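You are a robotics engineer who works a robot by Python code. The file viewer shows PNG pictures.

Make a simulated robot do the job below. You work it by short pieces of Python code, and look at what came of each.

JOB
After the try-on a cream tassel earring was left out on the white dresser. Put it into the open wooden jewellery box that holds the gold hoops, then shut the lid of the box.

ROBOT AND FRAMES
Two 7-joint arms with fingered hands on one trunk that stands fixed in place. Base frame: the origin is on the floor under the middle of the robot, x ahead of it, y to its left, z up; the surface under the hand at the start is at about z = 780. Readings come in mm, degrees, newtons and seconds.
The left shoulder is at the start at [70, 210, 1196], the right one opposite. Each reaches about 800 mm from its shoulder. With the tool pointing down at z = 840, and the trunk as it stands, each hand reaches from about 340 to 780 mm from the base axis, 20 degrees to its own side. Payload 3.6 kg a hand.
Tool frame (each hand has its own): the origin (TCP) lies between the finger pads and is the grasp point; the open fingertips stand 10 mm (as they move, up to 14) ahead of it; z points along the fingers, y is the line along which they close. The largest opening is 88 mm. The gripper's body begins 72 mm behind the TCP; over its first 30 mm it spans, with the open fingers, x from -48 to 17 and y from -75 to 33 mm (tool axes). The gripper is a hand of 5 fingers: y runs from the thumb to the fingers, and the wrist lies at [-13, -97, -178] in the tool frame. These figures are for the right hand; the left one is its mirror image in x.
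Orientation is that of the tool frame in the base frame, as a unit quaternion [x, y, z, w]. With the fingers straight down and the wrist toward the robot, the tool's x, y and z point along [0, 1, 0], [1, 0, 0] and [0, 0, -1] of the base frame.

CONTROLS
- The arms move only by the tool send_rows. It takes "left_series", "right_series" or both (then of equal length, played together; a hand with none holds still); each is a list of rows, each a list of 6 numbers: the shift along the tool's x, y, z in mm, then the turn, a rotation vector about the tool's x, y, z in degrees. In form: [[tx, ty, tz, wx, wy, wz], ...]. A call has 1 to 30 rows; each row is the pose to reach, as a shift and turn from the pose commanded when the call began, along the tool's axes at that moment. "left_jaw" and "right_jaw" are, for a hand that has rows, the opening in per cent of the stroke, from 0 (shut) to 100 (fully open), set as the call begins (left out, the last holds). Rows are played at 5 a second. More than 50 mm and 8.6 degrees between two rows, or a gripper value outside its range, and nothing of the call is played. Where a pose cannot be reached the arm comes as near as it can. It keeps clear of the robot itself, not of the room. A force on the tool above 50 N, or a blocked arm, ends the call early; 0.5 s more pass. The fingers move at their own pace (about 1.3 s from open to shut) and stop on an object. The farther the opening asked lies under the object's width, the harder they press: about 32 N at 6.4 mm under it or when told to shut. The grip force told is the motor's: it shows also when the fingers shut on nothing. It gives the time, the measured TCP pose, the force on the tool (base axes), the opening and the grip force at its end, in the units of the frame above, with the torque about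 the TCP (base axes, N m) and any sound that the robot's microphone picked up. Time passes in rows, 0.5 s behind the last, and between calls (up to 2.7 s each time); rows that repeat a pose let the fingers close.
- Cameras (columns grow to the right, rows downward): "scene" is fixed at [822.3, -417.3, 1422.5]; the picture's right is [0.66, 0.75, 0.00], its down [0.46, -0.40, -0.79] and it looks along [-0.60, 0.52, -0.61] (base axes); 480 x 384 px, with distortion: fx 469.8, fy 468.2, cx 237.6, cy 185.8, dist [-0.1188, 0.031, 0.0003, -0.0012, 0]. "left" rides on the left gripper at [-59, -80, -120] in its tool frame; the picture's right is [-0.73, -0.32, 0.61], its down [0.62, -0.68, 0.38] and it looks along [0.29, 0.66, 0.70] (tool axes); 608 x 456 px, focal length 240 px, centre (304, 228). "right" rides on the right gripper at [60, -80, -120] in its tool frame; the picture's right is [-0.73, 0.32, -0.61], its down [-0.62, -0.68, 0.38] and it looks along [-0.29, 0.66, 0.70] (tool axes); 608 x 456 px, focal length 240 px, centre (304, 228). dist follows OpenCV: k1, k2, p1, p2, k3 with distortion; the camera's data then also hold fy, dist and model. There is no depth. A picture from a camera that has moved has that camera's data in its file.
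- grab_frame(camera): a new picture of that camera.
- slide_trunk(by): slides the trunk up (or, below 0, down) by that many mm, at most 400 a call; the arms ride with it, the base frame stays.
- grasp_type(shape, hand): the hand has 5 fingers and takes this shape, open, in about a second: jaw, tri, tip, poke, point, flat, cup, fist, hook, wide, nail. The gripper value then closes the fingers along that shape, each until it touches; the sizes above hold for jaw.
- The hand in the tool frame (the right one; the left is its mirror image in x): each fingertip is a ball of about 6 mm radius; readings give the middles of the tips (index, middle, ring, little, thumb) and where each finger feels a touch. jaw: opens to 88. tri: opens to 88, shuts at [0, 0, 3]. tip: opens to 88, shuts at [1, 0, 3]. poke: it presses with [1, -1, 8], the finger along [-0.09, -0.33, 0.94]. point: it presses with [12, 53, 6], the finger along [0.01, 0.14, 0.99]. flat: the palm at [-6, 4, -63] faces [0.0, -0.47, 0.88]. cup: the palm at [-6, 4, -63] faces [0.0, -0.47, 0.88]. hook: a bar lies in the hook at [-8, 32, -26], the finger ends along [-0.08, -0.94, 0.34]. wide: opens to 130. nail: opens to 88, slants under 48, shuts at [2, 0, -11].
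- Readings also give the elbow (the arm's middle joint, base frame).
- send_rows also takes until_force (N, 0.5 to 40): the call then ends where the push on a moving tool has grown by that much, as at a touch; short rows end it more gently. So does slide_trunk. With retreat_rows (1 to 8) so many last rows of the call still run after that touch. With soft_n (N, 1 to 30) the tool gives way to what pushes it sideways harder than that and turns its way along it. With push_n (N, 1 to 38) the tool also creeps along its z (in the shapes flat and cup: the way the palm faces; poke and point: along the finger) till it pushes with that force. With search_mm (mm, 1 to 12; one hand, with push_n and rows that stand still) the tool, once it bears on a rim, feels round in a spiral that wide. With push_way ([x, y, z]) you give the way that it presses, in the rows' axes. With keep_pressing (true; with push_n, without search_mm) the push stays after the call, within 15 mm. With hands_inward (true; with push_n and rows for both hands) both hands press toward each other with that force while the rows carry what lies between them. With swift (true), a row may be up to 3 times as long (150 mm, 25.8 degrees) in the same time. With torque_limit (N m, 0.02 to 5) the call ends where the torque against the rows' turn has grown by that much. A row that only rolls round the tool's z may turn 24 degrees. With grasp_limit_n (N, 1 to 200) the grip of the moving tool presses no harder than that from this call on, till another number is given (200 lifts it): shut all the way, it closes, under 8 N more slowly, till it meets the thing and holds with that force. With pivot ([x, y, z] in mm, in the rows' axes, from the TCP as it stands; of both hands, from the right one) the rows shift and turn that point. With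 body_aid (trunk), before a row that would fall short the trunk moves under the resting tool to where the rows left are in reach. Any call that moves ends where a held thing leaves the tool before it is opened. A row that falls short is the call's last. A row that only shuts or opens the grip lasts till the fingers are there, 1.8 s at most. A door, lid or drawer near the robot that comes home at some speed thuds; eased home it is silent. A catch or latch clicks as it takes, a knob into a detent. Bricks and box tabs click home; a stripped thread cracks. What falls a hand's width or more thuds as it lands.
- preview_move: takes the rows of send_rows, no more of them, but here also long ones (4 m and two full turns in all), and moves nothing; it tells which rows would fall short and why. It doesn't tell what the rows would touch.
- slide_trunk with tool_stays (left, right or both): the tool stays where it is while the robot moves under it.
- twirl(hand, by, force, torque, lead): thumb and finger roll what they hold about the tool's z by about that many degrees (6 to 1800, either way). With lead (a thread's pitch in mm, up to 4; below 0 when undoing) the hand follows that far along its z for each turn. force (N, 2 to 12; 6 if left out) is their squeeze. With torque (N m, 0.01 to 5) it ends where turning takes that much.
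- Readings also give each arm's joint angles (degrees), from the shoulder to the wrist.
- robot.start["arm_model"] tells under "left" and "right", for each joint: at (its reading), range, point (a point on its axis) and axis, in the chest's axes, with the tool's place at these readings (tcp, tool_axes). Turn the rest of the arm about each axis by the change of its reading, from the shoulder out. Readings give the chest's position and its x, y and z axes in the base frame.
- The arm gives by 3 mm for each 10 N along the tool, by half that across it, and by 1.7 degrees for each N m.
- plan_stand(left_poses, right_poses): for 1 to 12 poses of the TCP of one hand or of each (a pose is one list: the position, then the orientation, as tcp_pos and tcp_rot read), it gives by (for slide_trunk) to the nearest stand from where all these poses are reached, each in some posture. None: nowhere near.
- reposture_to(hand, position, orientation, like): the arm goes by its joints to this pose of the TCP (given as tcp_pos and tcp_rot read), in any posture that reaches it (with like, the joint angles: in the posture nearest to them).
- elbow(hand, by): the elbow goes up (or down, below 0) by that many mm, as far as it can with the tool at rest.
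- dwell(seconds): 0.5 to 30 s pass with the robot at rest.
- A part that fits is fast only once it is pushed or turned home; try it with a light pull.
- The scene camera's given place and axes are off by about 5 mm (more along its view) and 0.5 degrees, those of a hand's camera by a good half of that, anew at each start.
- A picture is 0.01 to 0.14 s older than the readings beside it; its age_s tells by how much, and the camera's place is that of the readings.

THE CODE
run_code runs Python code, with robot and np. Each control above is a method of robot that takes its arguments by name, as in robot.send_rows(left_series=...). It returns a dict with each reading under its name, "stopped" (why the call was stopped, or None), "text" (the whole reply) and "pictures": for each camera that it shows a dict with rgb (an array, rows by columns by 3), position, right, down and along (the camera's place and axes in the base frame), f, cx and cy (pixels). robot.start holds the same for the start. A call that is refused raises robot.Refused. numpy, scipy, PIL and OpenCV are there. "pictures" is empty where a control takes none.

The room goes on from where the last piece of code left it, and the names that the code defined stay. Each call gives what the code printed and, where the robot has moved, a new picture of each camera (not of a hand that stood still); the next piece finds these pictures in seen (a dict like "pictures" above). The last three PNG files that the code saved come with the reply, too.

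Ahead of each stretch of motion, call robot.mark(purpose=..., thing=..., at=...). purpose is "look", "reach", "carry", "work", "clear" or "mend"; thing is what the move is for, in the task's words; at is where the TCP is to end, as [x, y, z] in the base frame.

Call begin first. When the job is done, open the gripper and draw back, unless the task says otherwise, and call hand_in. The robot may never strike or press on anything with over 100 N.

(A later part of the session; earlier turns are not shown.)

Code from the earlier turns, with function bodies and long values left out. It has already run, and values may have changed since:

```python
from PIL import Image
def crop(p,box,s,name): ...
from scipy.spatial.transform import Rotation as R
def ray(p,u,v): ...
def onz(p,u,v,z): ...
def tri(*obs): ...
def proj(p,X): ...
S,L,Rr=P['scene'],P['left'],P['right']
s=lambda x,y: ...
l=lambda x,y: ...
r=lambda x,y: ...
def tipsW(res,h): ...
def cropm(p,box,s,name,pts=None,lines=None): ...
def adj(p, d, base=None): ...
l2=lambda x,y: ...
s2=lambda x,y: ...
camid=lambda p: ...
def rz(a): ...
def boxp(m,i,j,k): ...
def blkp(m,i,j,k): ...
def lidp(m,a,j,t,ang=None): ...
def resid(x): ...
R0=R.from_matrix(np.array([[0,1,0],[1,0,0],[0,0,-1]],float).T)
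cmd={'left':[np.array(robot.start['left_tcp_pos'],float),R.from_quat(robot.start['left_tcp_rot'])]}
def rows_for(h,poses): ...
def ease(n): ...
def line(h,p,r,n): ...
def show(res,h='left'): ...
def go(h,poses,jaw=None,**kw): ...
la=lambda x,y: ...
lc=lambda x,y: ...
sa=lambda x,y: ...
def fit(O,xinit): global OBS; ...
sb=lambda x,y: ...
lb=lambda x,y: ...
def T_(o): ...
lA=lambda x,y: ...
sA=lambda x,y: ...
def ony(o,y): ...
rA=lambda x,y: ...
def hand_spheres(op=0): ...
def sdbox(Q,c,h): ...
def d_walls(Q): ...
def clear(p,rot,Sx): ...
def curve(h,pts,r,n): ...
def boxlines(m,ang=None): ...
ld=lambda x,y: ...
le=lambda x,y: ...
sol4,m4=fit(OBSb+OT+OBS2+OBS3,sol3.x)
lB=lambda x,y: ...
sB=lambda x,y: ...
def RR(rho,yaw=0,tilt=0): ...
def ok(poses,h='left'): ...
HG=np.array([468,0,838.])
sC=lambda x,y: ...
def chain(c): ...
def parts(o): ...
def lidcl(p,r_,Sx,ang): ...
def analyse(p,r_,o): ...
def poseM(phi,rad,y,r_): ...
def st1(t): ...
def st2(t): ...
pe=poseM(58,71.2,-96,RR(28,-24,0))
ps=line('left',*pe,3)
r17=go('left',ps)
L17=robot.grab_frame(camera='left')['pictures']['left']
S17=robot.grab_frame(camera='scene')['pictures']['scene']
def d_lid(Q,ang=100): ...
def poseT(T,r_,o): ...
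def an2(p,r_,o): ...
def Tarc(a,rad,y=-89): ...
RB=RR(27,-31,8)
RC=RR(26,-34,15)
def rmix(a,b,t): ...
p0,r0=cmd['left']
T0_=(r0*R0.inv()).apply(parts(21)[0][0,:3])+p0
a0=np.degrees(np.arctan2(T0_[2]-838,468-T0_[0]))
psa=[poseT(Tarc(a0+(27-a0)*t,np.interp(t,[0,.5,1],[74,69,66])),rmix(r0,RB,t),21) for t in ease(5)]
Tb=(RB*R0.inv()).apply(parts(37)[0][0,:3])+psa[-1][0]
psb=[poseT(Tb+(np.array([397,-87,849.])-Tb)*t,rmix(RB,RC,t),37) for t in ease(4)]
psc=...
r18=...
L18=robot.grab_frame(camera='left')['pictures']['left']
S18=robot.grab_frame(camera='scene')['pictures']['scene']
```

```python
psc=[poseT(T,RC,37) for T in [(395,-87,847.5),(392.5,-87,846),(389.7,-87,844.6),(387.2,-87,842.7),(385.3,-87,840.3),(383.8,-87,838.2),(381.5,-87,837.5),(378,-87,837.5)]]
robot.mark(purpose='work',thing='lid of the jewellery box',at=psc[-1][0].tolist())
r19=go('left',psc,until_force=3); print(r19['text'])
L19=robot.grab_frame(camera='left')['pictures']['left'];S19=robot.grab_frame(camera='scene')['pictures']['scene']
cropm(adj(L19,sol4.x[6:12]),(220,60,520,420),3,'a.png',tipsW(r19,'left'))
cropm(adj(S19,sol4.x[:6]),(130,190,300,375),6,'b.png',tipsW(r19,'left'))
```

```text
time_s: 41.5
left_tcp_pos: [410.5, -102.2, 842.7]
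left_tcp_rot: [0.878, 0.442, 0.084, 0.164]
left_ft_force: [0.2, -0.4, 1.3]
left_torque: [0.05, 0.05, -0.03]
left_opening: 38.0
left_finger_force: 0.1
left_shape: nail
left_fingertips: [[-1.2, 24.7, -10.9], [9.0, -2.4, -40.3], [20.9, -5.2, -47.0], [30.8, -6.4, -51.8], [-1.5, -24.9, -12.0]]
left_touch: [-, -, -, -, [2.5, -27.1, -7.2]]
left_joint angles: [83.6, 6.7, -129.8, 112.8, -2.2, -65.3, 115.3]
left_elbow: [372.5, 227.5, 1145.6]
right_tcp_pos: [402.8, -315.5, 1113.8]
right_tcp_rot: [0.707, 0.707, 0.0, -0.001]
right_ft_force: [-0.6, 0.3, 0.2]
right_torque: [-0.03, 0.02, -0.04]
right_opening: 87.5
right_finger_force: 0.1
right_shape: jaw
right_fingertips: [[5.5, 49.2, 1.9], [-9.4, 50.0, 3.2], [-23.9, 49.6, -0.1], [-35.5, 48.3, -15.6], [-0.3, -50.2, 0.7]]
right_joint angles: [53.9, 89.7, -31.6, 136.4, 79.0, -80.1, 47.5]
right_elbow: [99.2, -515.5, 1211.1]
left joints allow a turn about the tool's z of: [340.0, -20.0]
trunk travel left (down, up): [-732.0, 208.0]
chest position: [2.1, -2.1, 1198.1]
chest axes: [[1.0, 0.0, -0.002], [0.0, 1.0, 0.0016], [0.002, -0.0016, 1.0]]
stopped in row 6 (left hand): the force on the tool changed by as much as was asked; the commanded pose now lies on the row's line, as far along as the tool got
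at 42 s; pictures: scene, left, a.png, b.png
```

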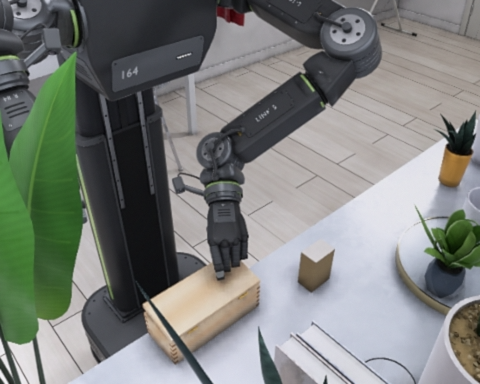

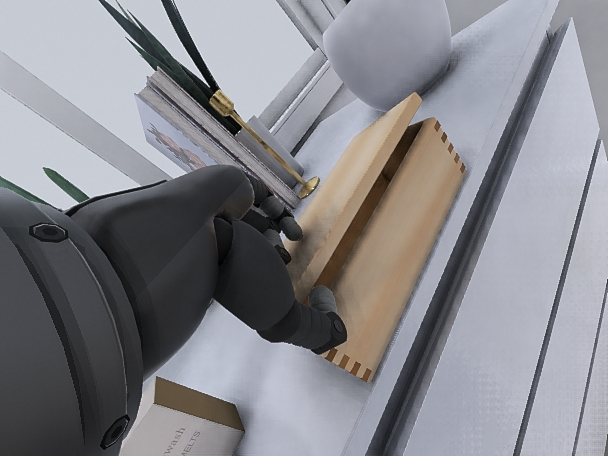

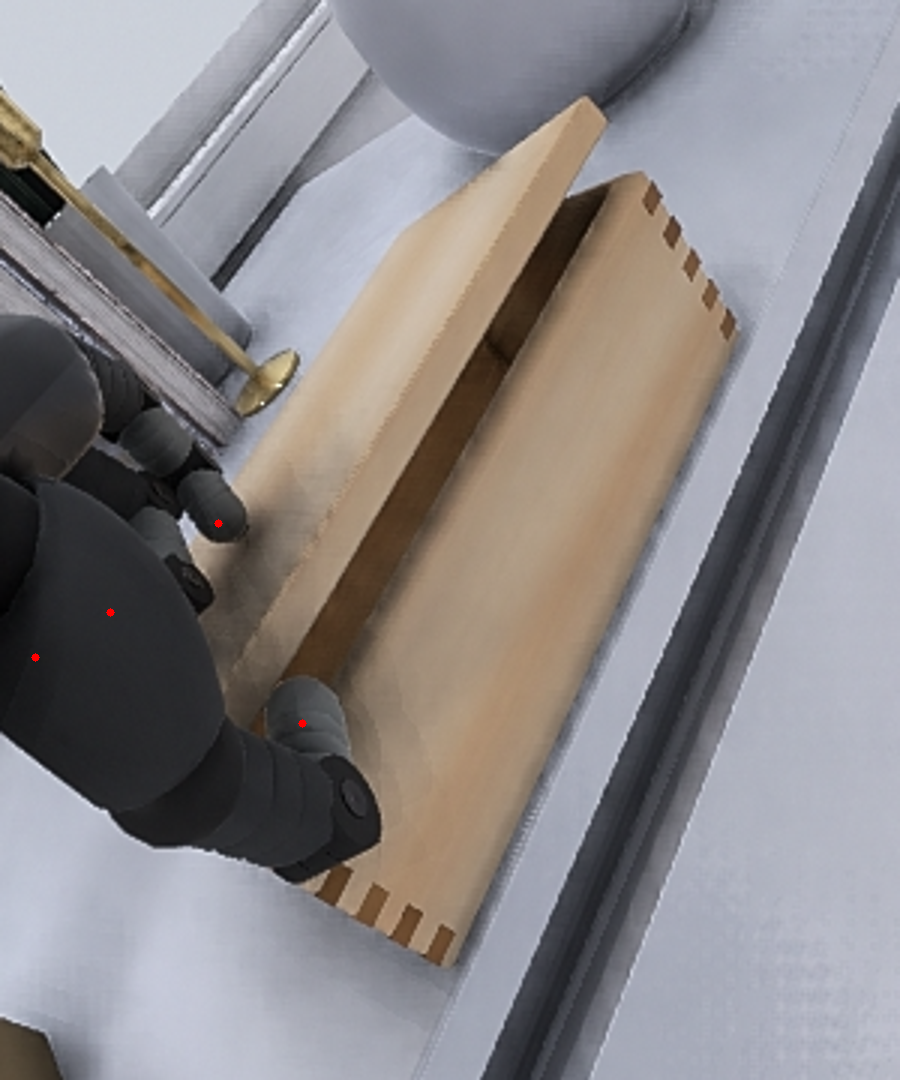

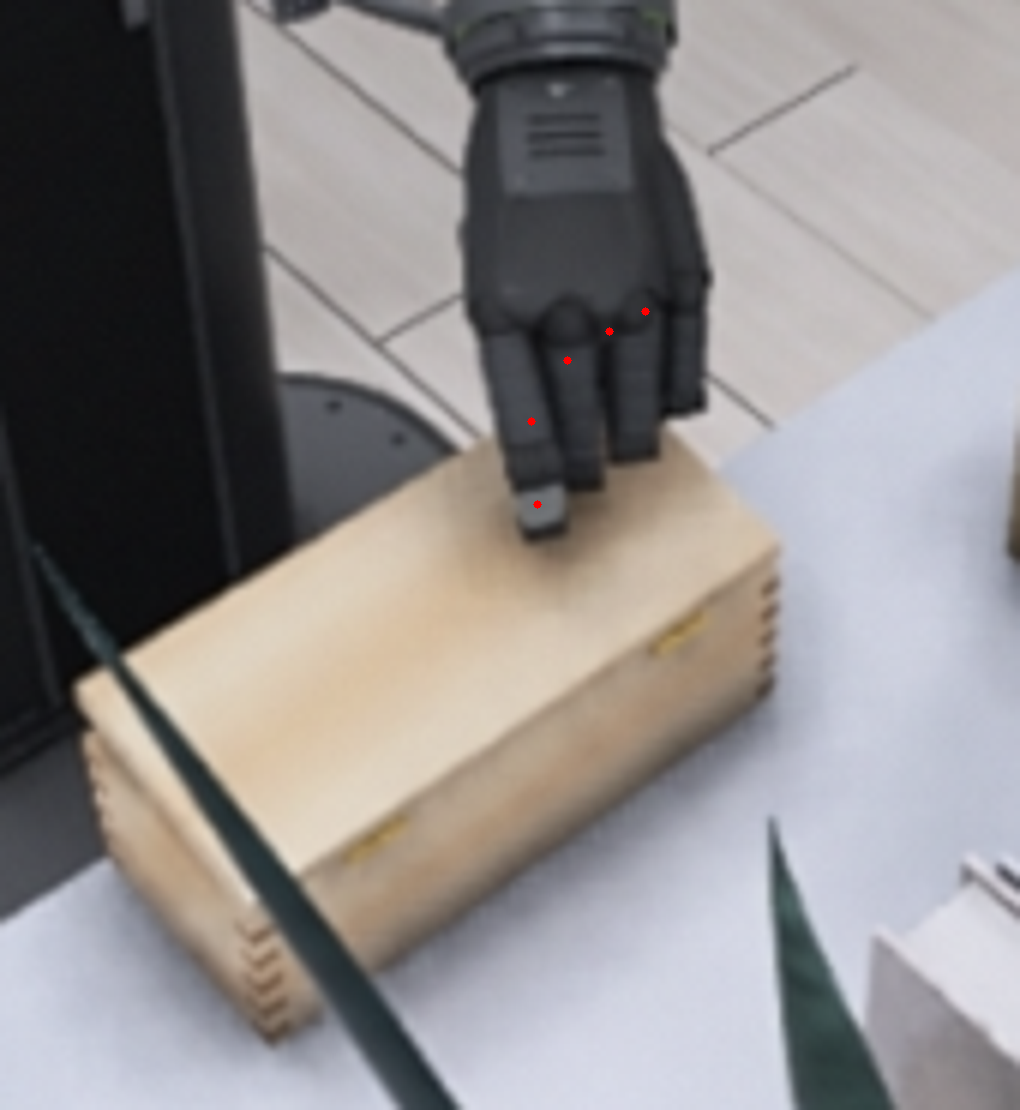

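```python
print(R.from_quat(r19['left_tcp_rot']).apply(r19['left_touch'][4])+r19['left_tcp_pos'],tipsW(r19,'left')[[0,4]])
p=np.array(r19['left_tcp_pos']); cmd['left']=[p,RC]
ps=[(p+[dx,0,dz],RC) for dx,dz in [(-1.8,.8),(-3.8,.5),(-5.7,-.7),(-7.3,-2.4),(-8.6,-4.3),(-10.2,-5.6),(-13,-6)]]
robot.mark(purpose='work',thing='lid of the jewellery box',at=ps[-1][0].tolist())
r20=go('left',ps,until_force=3); print(r20['text'])
L20=robot.grab_frame(camera='left')['pictures']['left'];S20=robot.grab_frame(camera='scene')['pictures']['scene']
cropm(adj(L20,sol4.x[6:12]),(220,60,520,420),3,'a.png',tipsW(r20,'left'))
cropm(adj(S20,sol4.x[:6]),(130,190,300,375),6,'b.png',tipsW(r20,'left'))
```

```text
[389.59966407 -83.59669106 839.60276665] [[ 425.08503899 -114.55763407  861.8025003 ]
 [ 387.46166767  -87.00742651  844.86355129]]
time_s: 43.3
left_tcp_pos: [398.5, -102.1, 836.7]
left_tcp_rot: [0.878, 0.442, 0.084, 0.164]
left_ft_force: [0.3, -0.5, 0.3]
left_torque: [0.0, 0.0, 0.01]
left_opening: 38.2
left_finger_force: 0.1
left_shape: nail
left_fingertips: [[-1.2, 24.7, -10.9], [9.0, -2.4, -40.3], [20.9, -5.2, -47.0], [30.8, -6.4, -51.8], [-0.5, -24.4, -11.0]]
left_joint angles: [73.2, 12.8, -120.9, 114.2, -5.1, -66.9, 102.8]
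left_elbow: [358.1, 253.8, 1093.1]
right_tcp_pos: [402.9, -315.2, 1114.1]
right_tcp_rot: [0.707, 0.707, 0.0, -0.001]
right_ft_force: [-1.0, -1.0, -0.3]
right_torque: [-0.02, -0.02, 0.02]
right_opening: 87.5
right_finger_force: 0.0
right_shape: jaw
right_fingertips: [[5.5, 49.2, 1.9], [-9.4, 50.0, 3.2], [-23.9, 49.6, -0.1], [-35.5, 48.3, -15.6], [-0.3, -50.2, 0.7]]
right_joint angles: [54.3, 89.3, -31.2, 136.1, 79.4, -80.8, 47.3]
right_elbow: [100.3, -517.0, 1205.1]
left joints allow a turn about the tool's z of: [260.0, -20.0]
trunk travel left (down, up): [-732.0, 208.0]
chest position: [3.0, -1.9, 1195.7]
chest axes: [[1.0, 0.0, -0.002], [0.0, 1.0, 0.0014], [0.002, -0.0014, 1.0]]
heard: thud
at 43 s; pictures: scene, left, a.png, b.png
```

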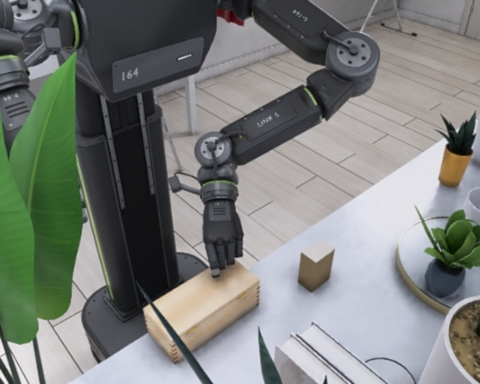

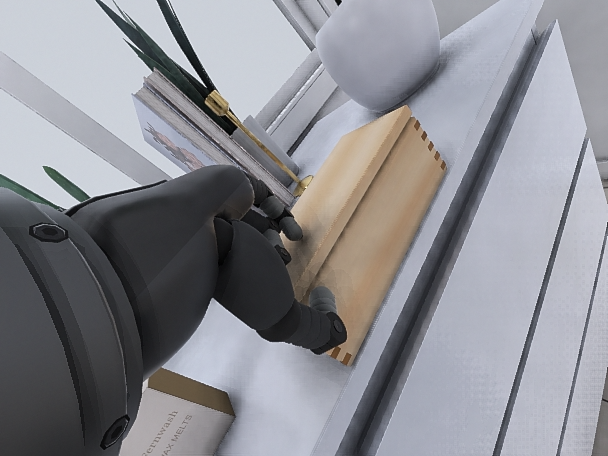

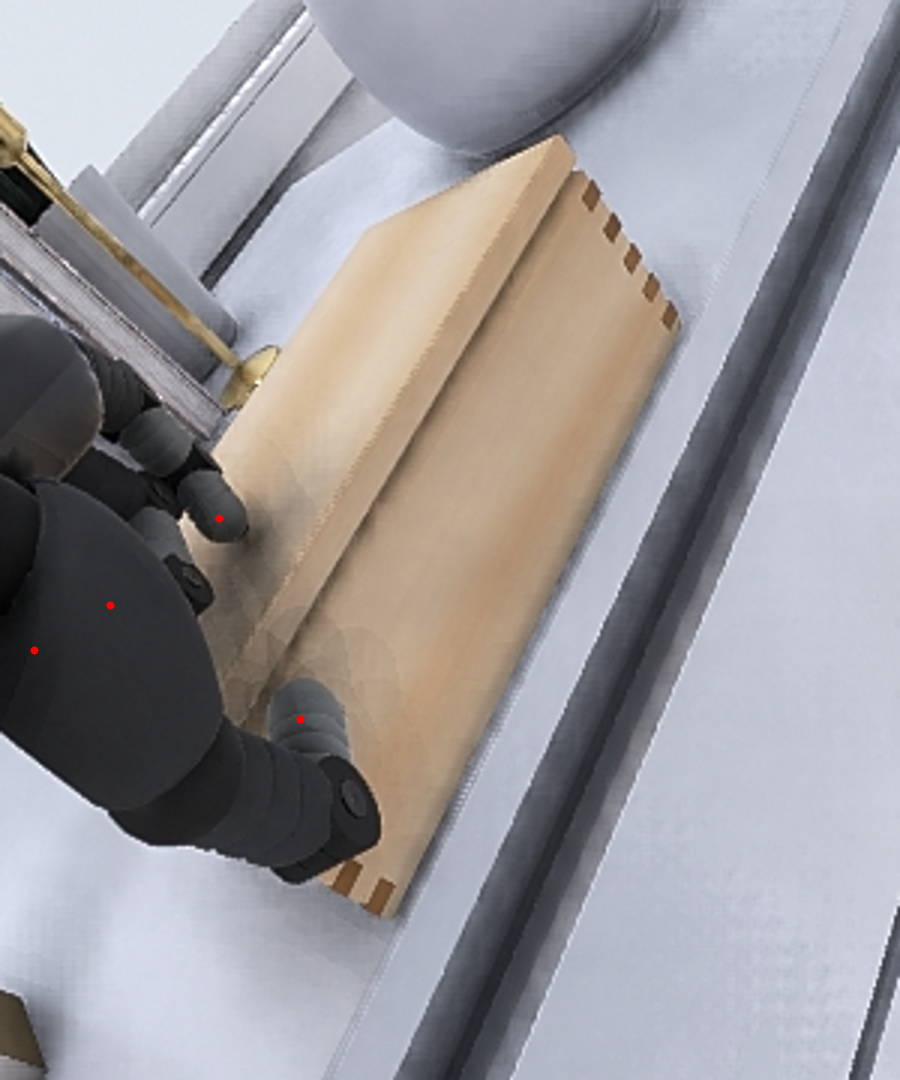

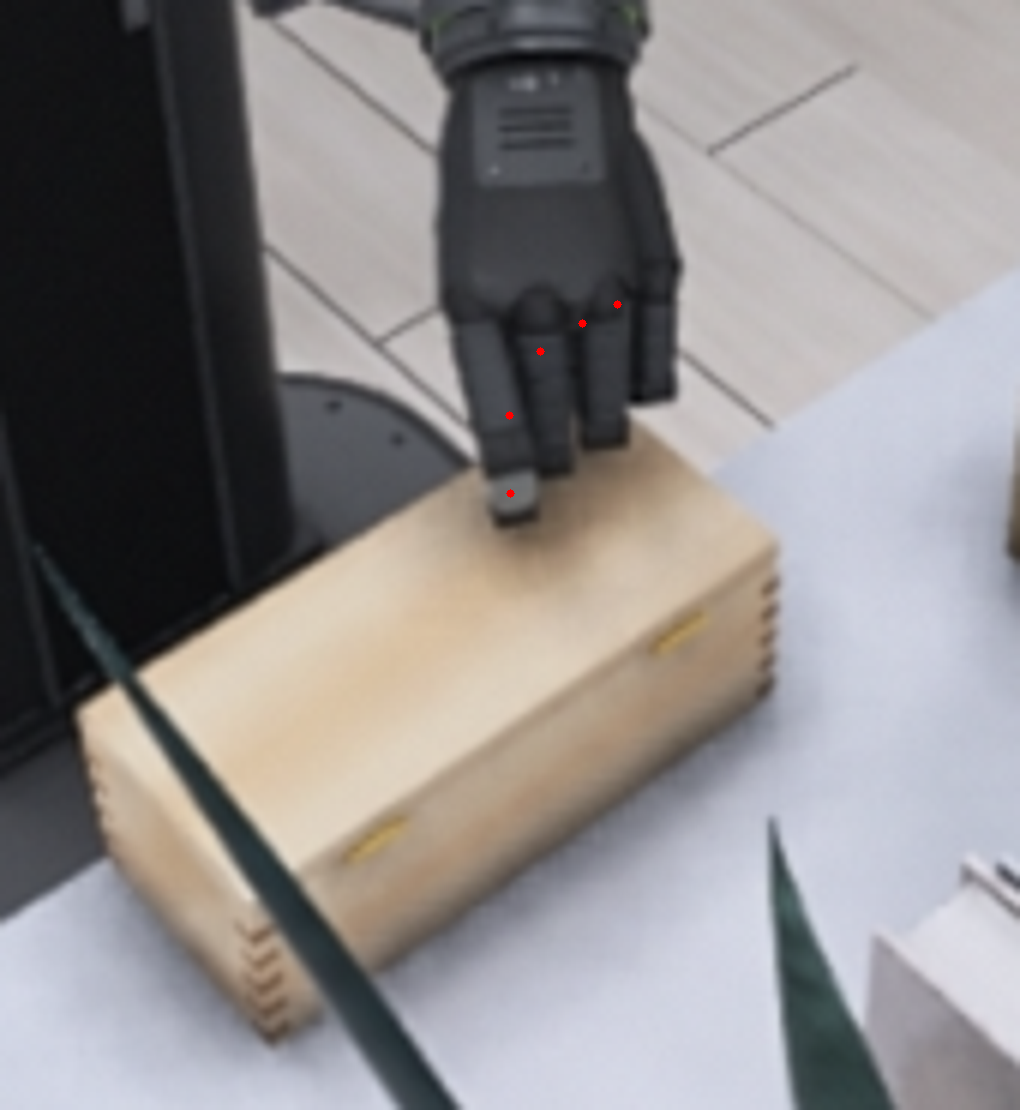

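```python
cmd['left']=[np.array(r20['left_tcp_pos']),RC]
tgt=[420,0,990]; RE=RR(8,-15,5)
ps=curve('left',[(399,-98,865),(405,-70,925),tgt],RE,10)
print(ok(ps),[np.round(p) for p,_ in ps])
robot.mark(purpose='clear',thing='lid of the jewellery box',at=tgt)
r21=go('left',ps[:3])
r21=go('left',line('left',tgt,RE,7),jaw=100); show(r21); print(r21['text'][-120:])
L21=robot.grab_frame(camera='left')['pictures']['left'];S21=robot.grab_frame(camera='scene')['pictures']['scene'];R21=robot.grab_frame(camera='right')['pictures']['right']
a=np.hstack([S['rgb'],S21['rgb']]); Image.fromarray(a).resize((1728,691),Image.BICUBIC).save('a.png')
Image.fromarray(np.hstack([Rr['rgb'],R21['rgb']])).save('b.png')
```

```text
OK [array([ 399., -102.,  841.]), array([ 399., -100.,  855.]), array([400., -95., 876.]), array([402., -85., 900.]), array([405., -70., 926.]), array([409., -50., 948.]), array([413., -31., 966.]), array([417., -14., 979.]), array([419.,  -4., 987.]), array([420.,   0., 990.])]
stopped None
  time_s 46.3
  left_tcp_pos [420.2, -0.3, 989.7]
  left_tcp_rot [0.793, 0.605, 0.02, 0.069]
  left_ft_force [-0.2, 0.8, 0.6]
  left_torque [0.01, 0.01, 0.02]
  left_opening 87.7
  left_finger_force 0.2
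  left_shape nail
  left_fingertips [[-0.4, 49.3, 2.0], [9.0, -2.4, -40.3], [20.9, -5.2, -47.0], [30.8, -6.4, -51.8], [-0.1, -50.1, 1.1]]
  left_joint angles [106.9, 25.4, -115.7, 133.6, 40.6, -71.1, 109.2]
  left_elbow [348.2, 319.8, 1268.2]
  left joints allow a turn about the tool's z of [70.0, -110.0]
  chest position [2.3, -2.0, 1199.2]
, 208.0]
chest position: [2.3, -2.0, 1199.2]
chest axes: [[1.0, 0.0, -0.002], [0.0, 1.0, 0.0011], [0.002, -0.0011, 1.0]]
at 46 s; pictures: scene, left, a.png, b.png
```

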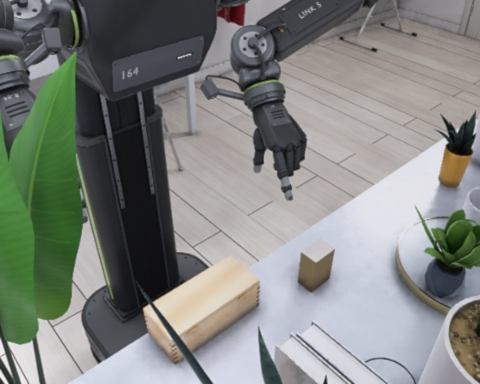

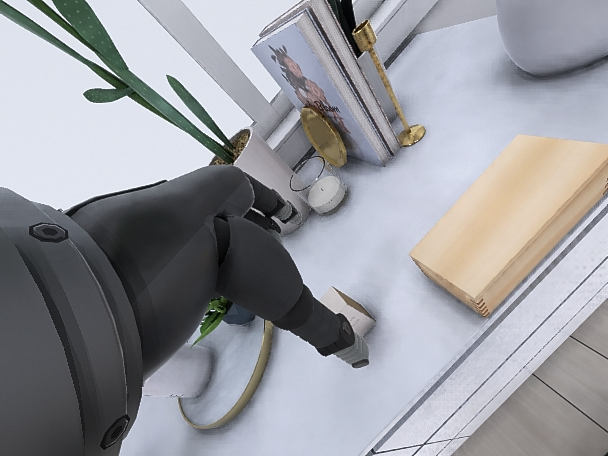

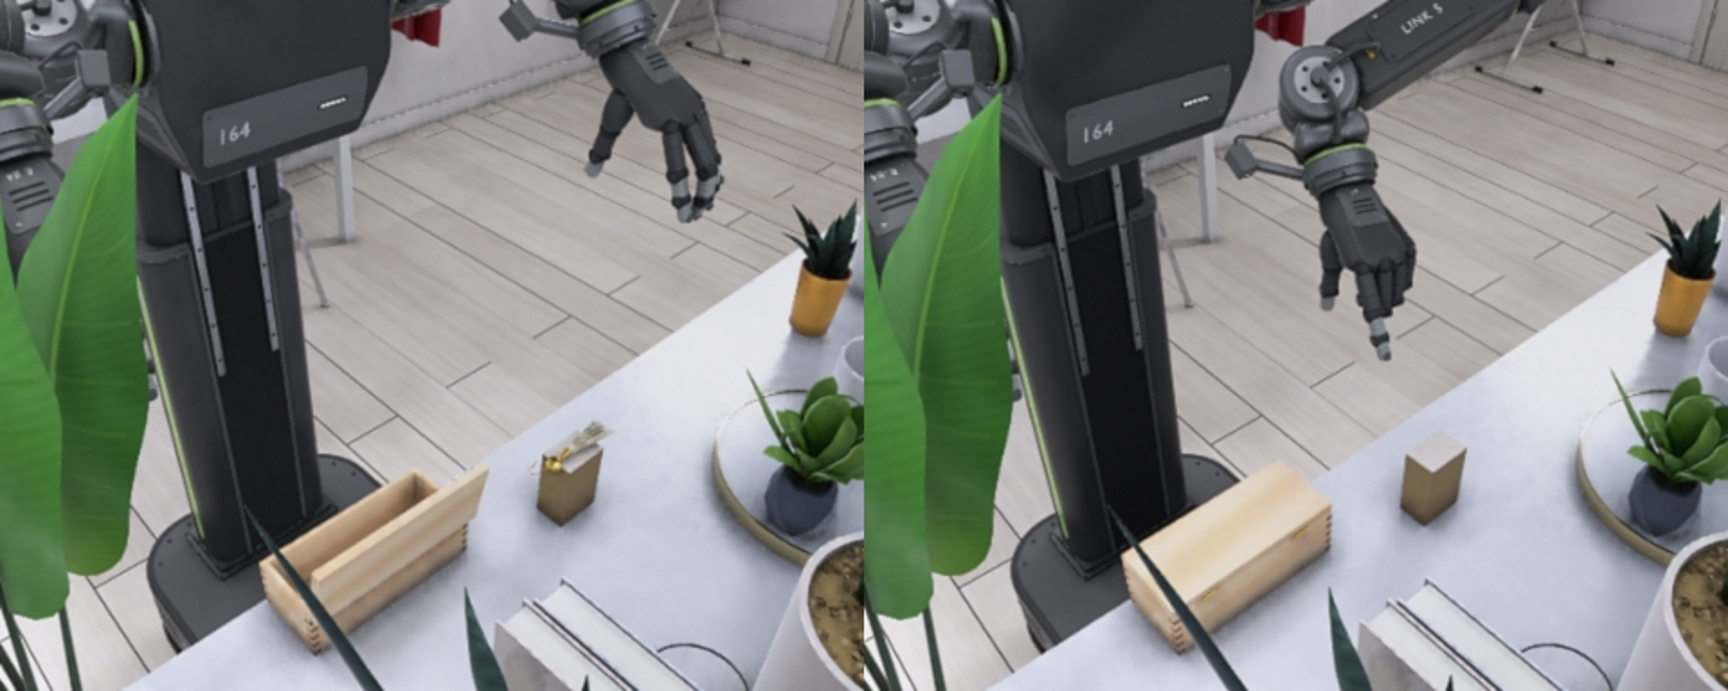

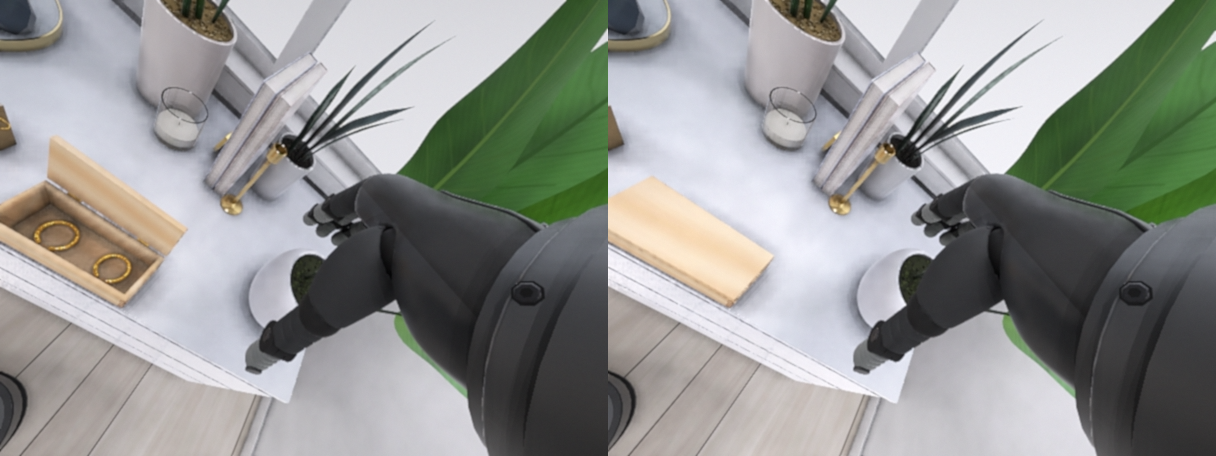

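Request:
hand_in()

```text
Handed in.
```

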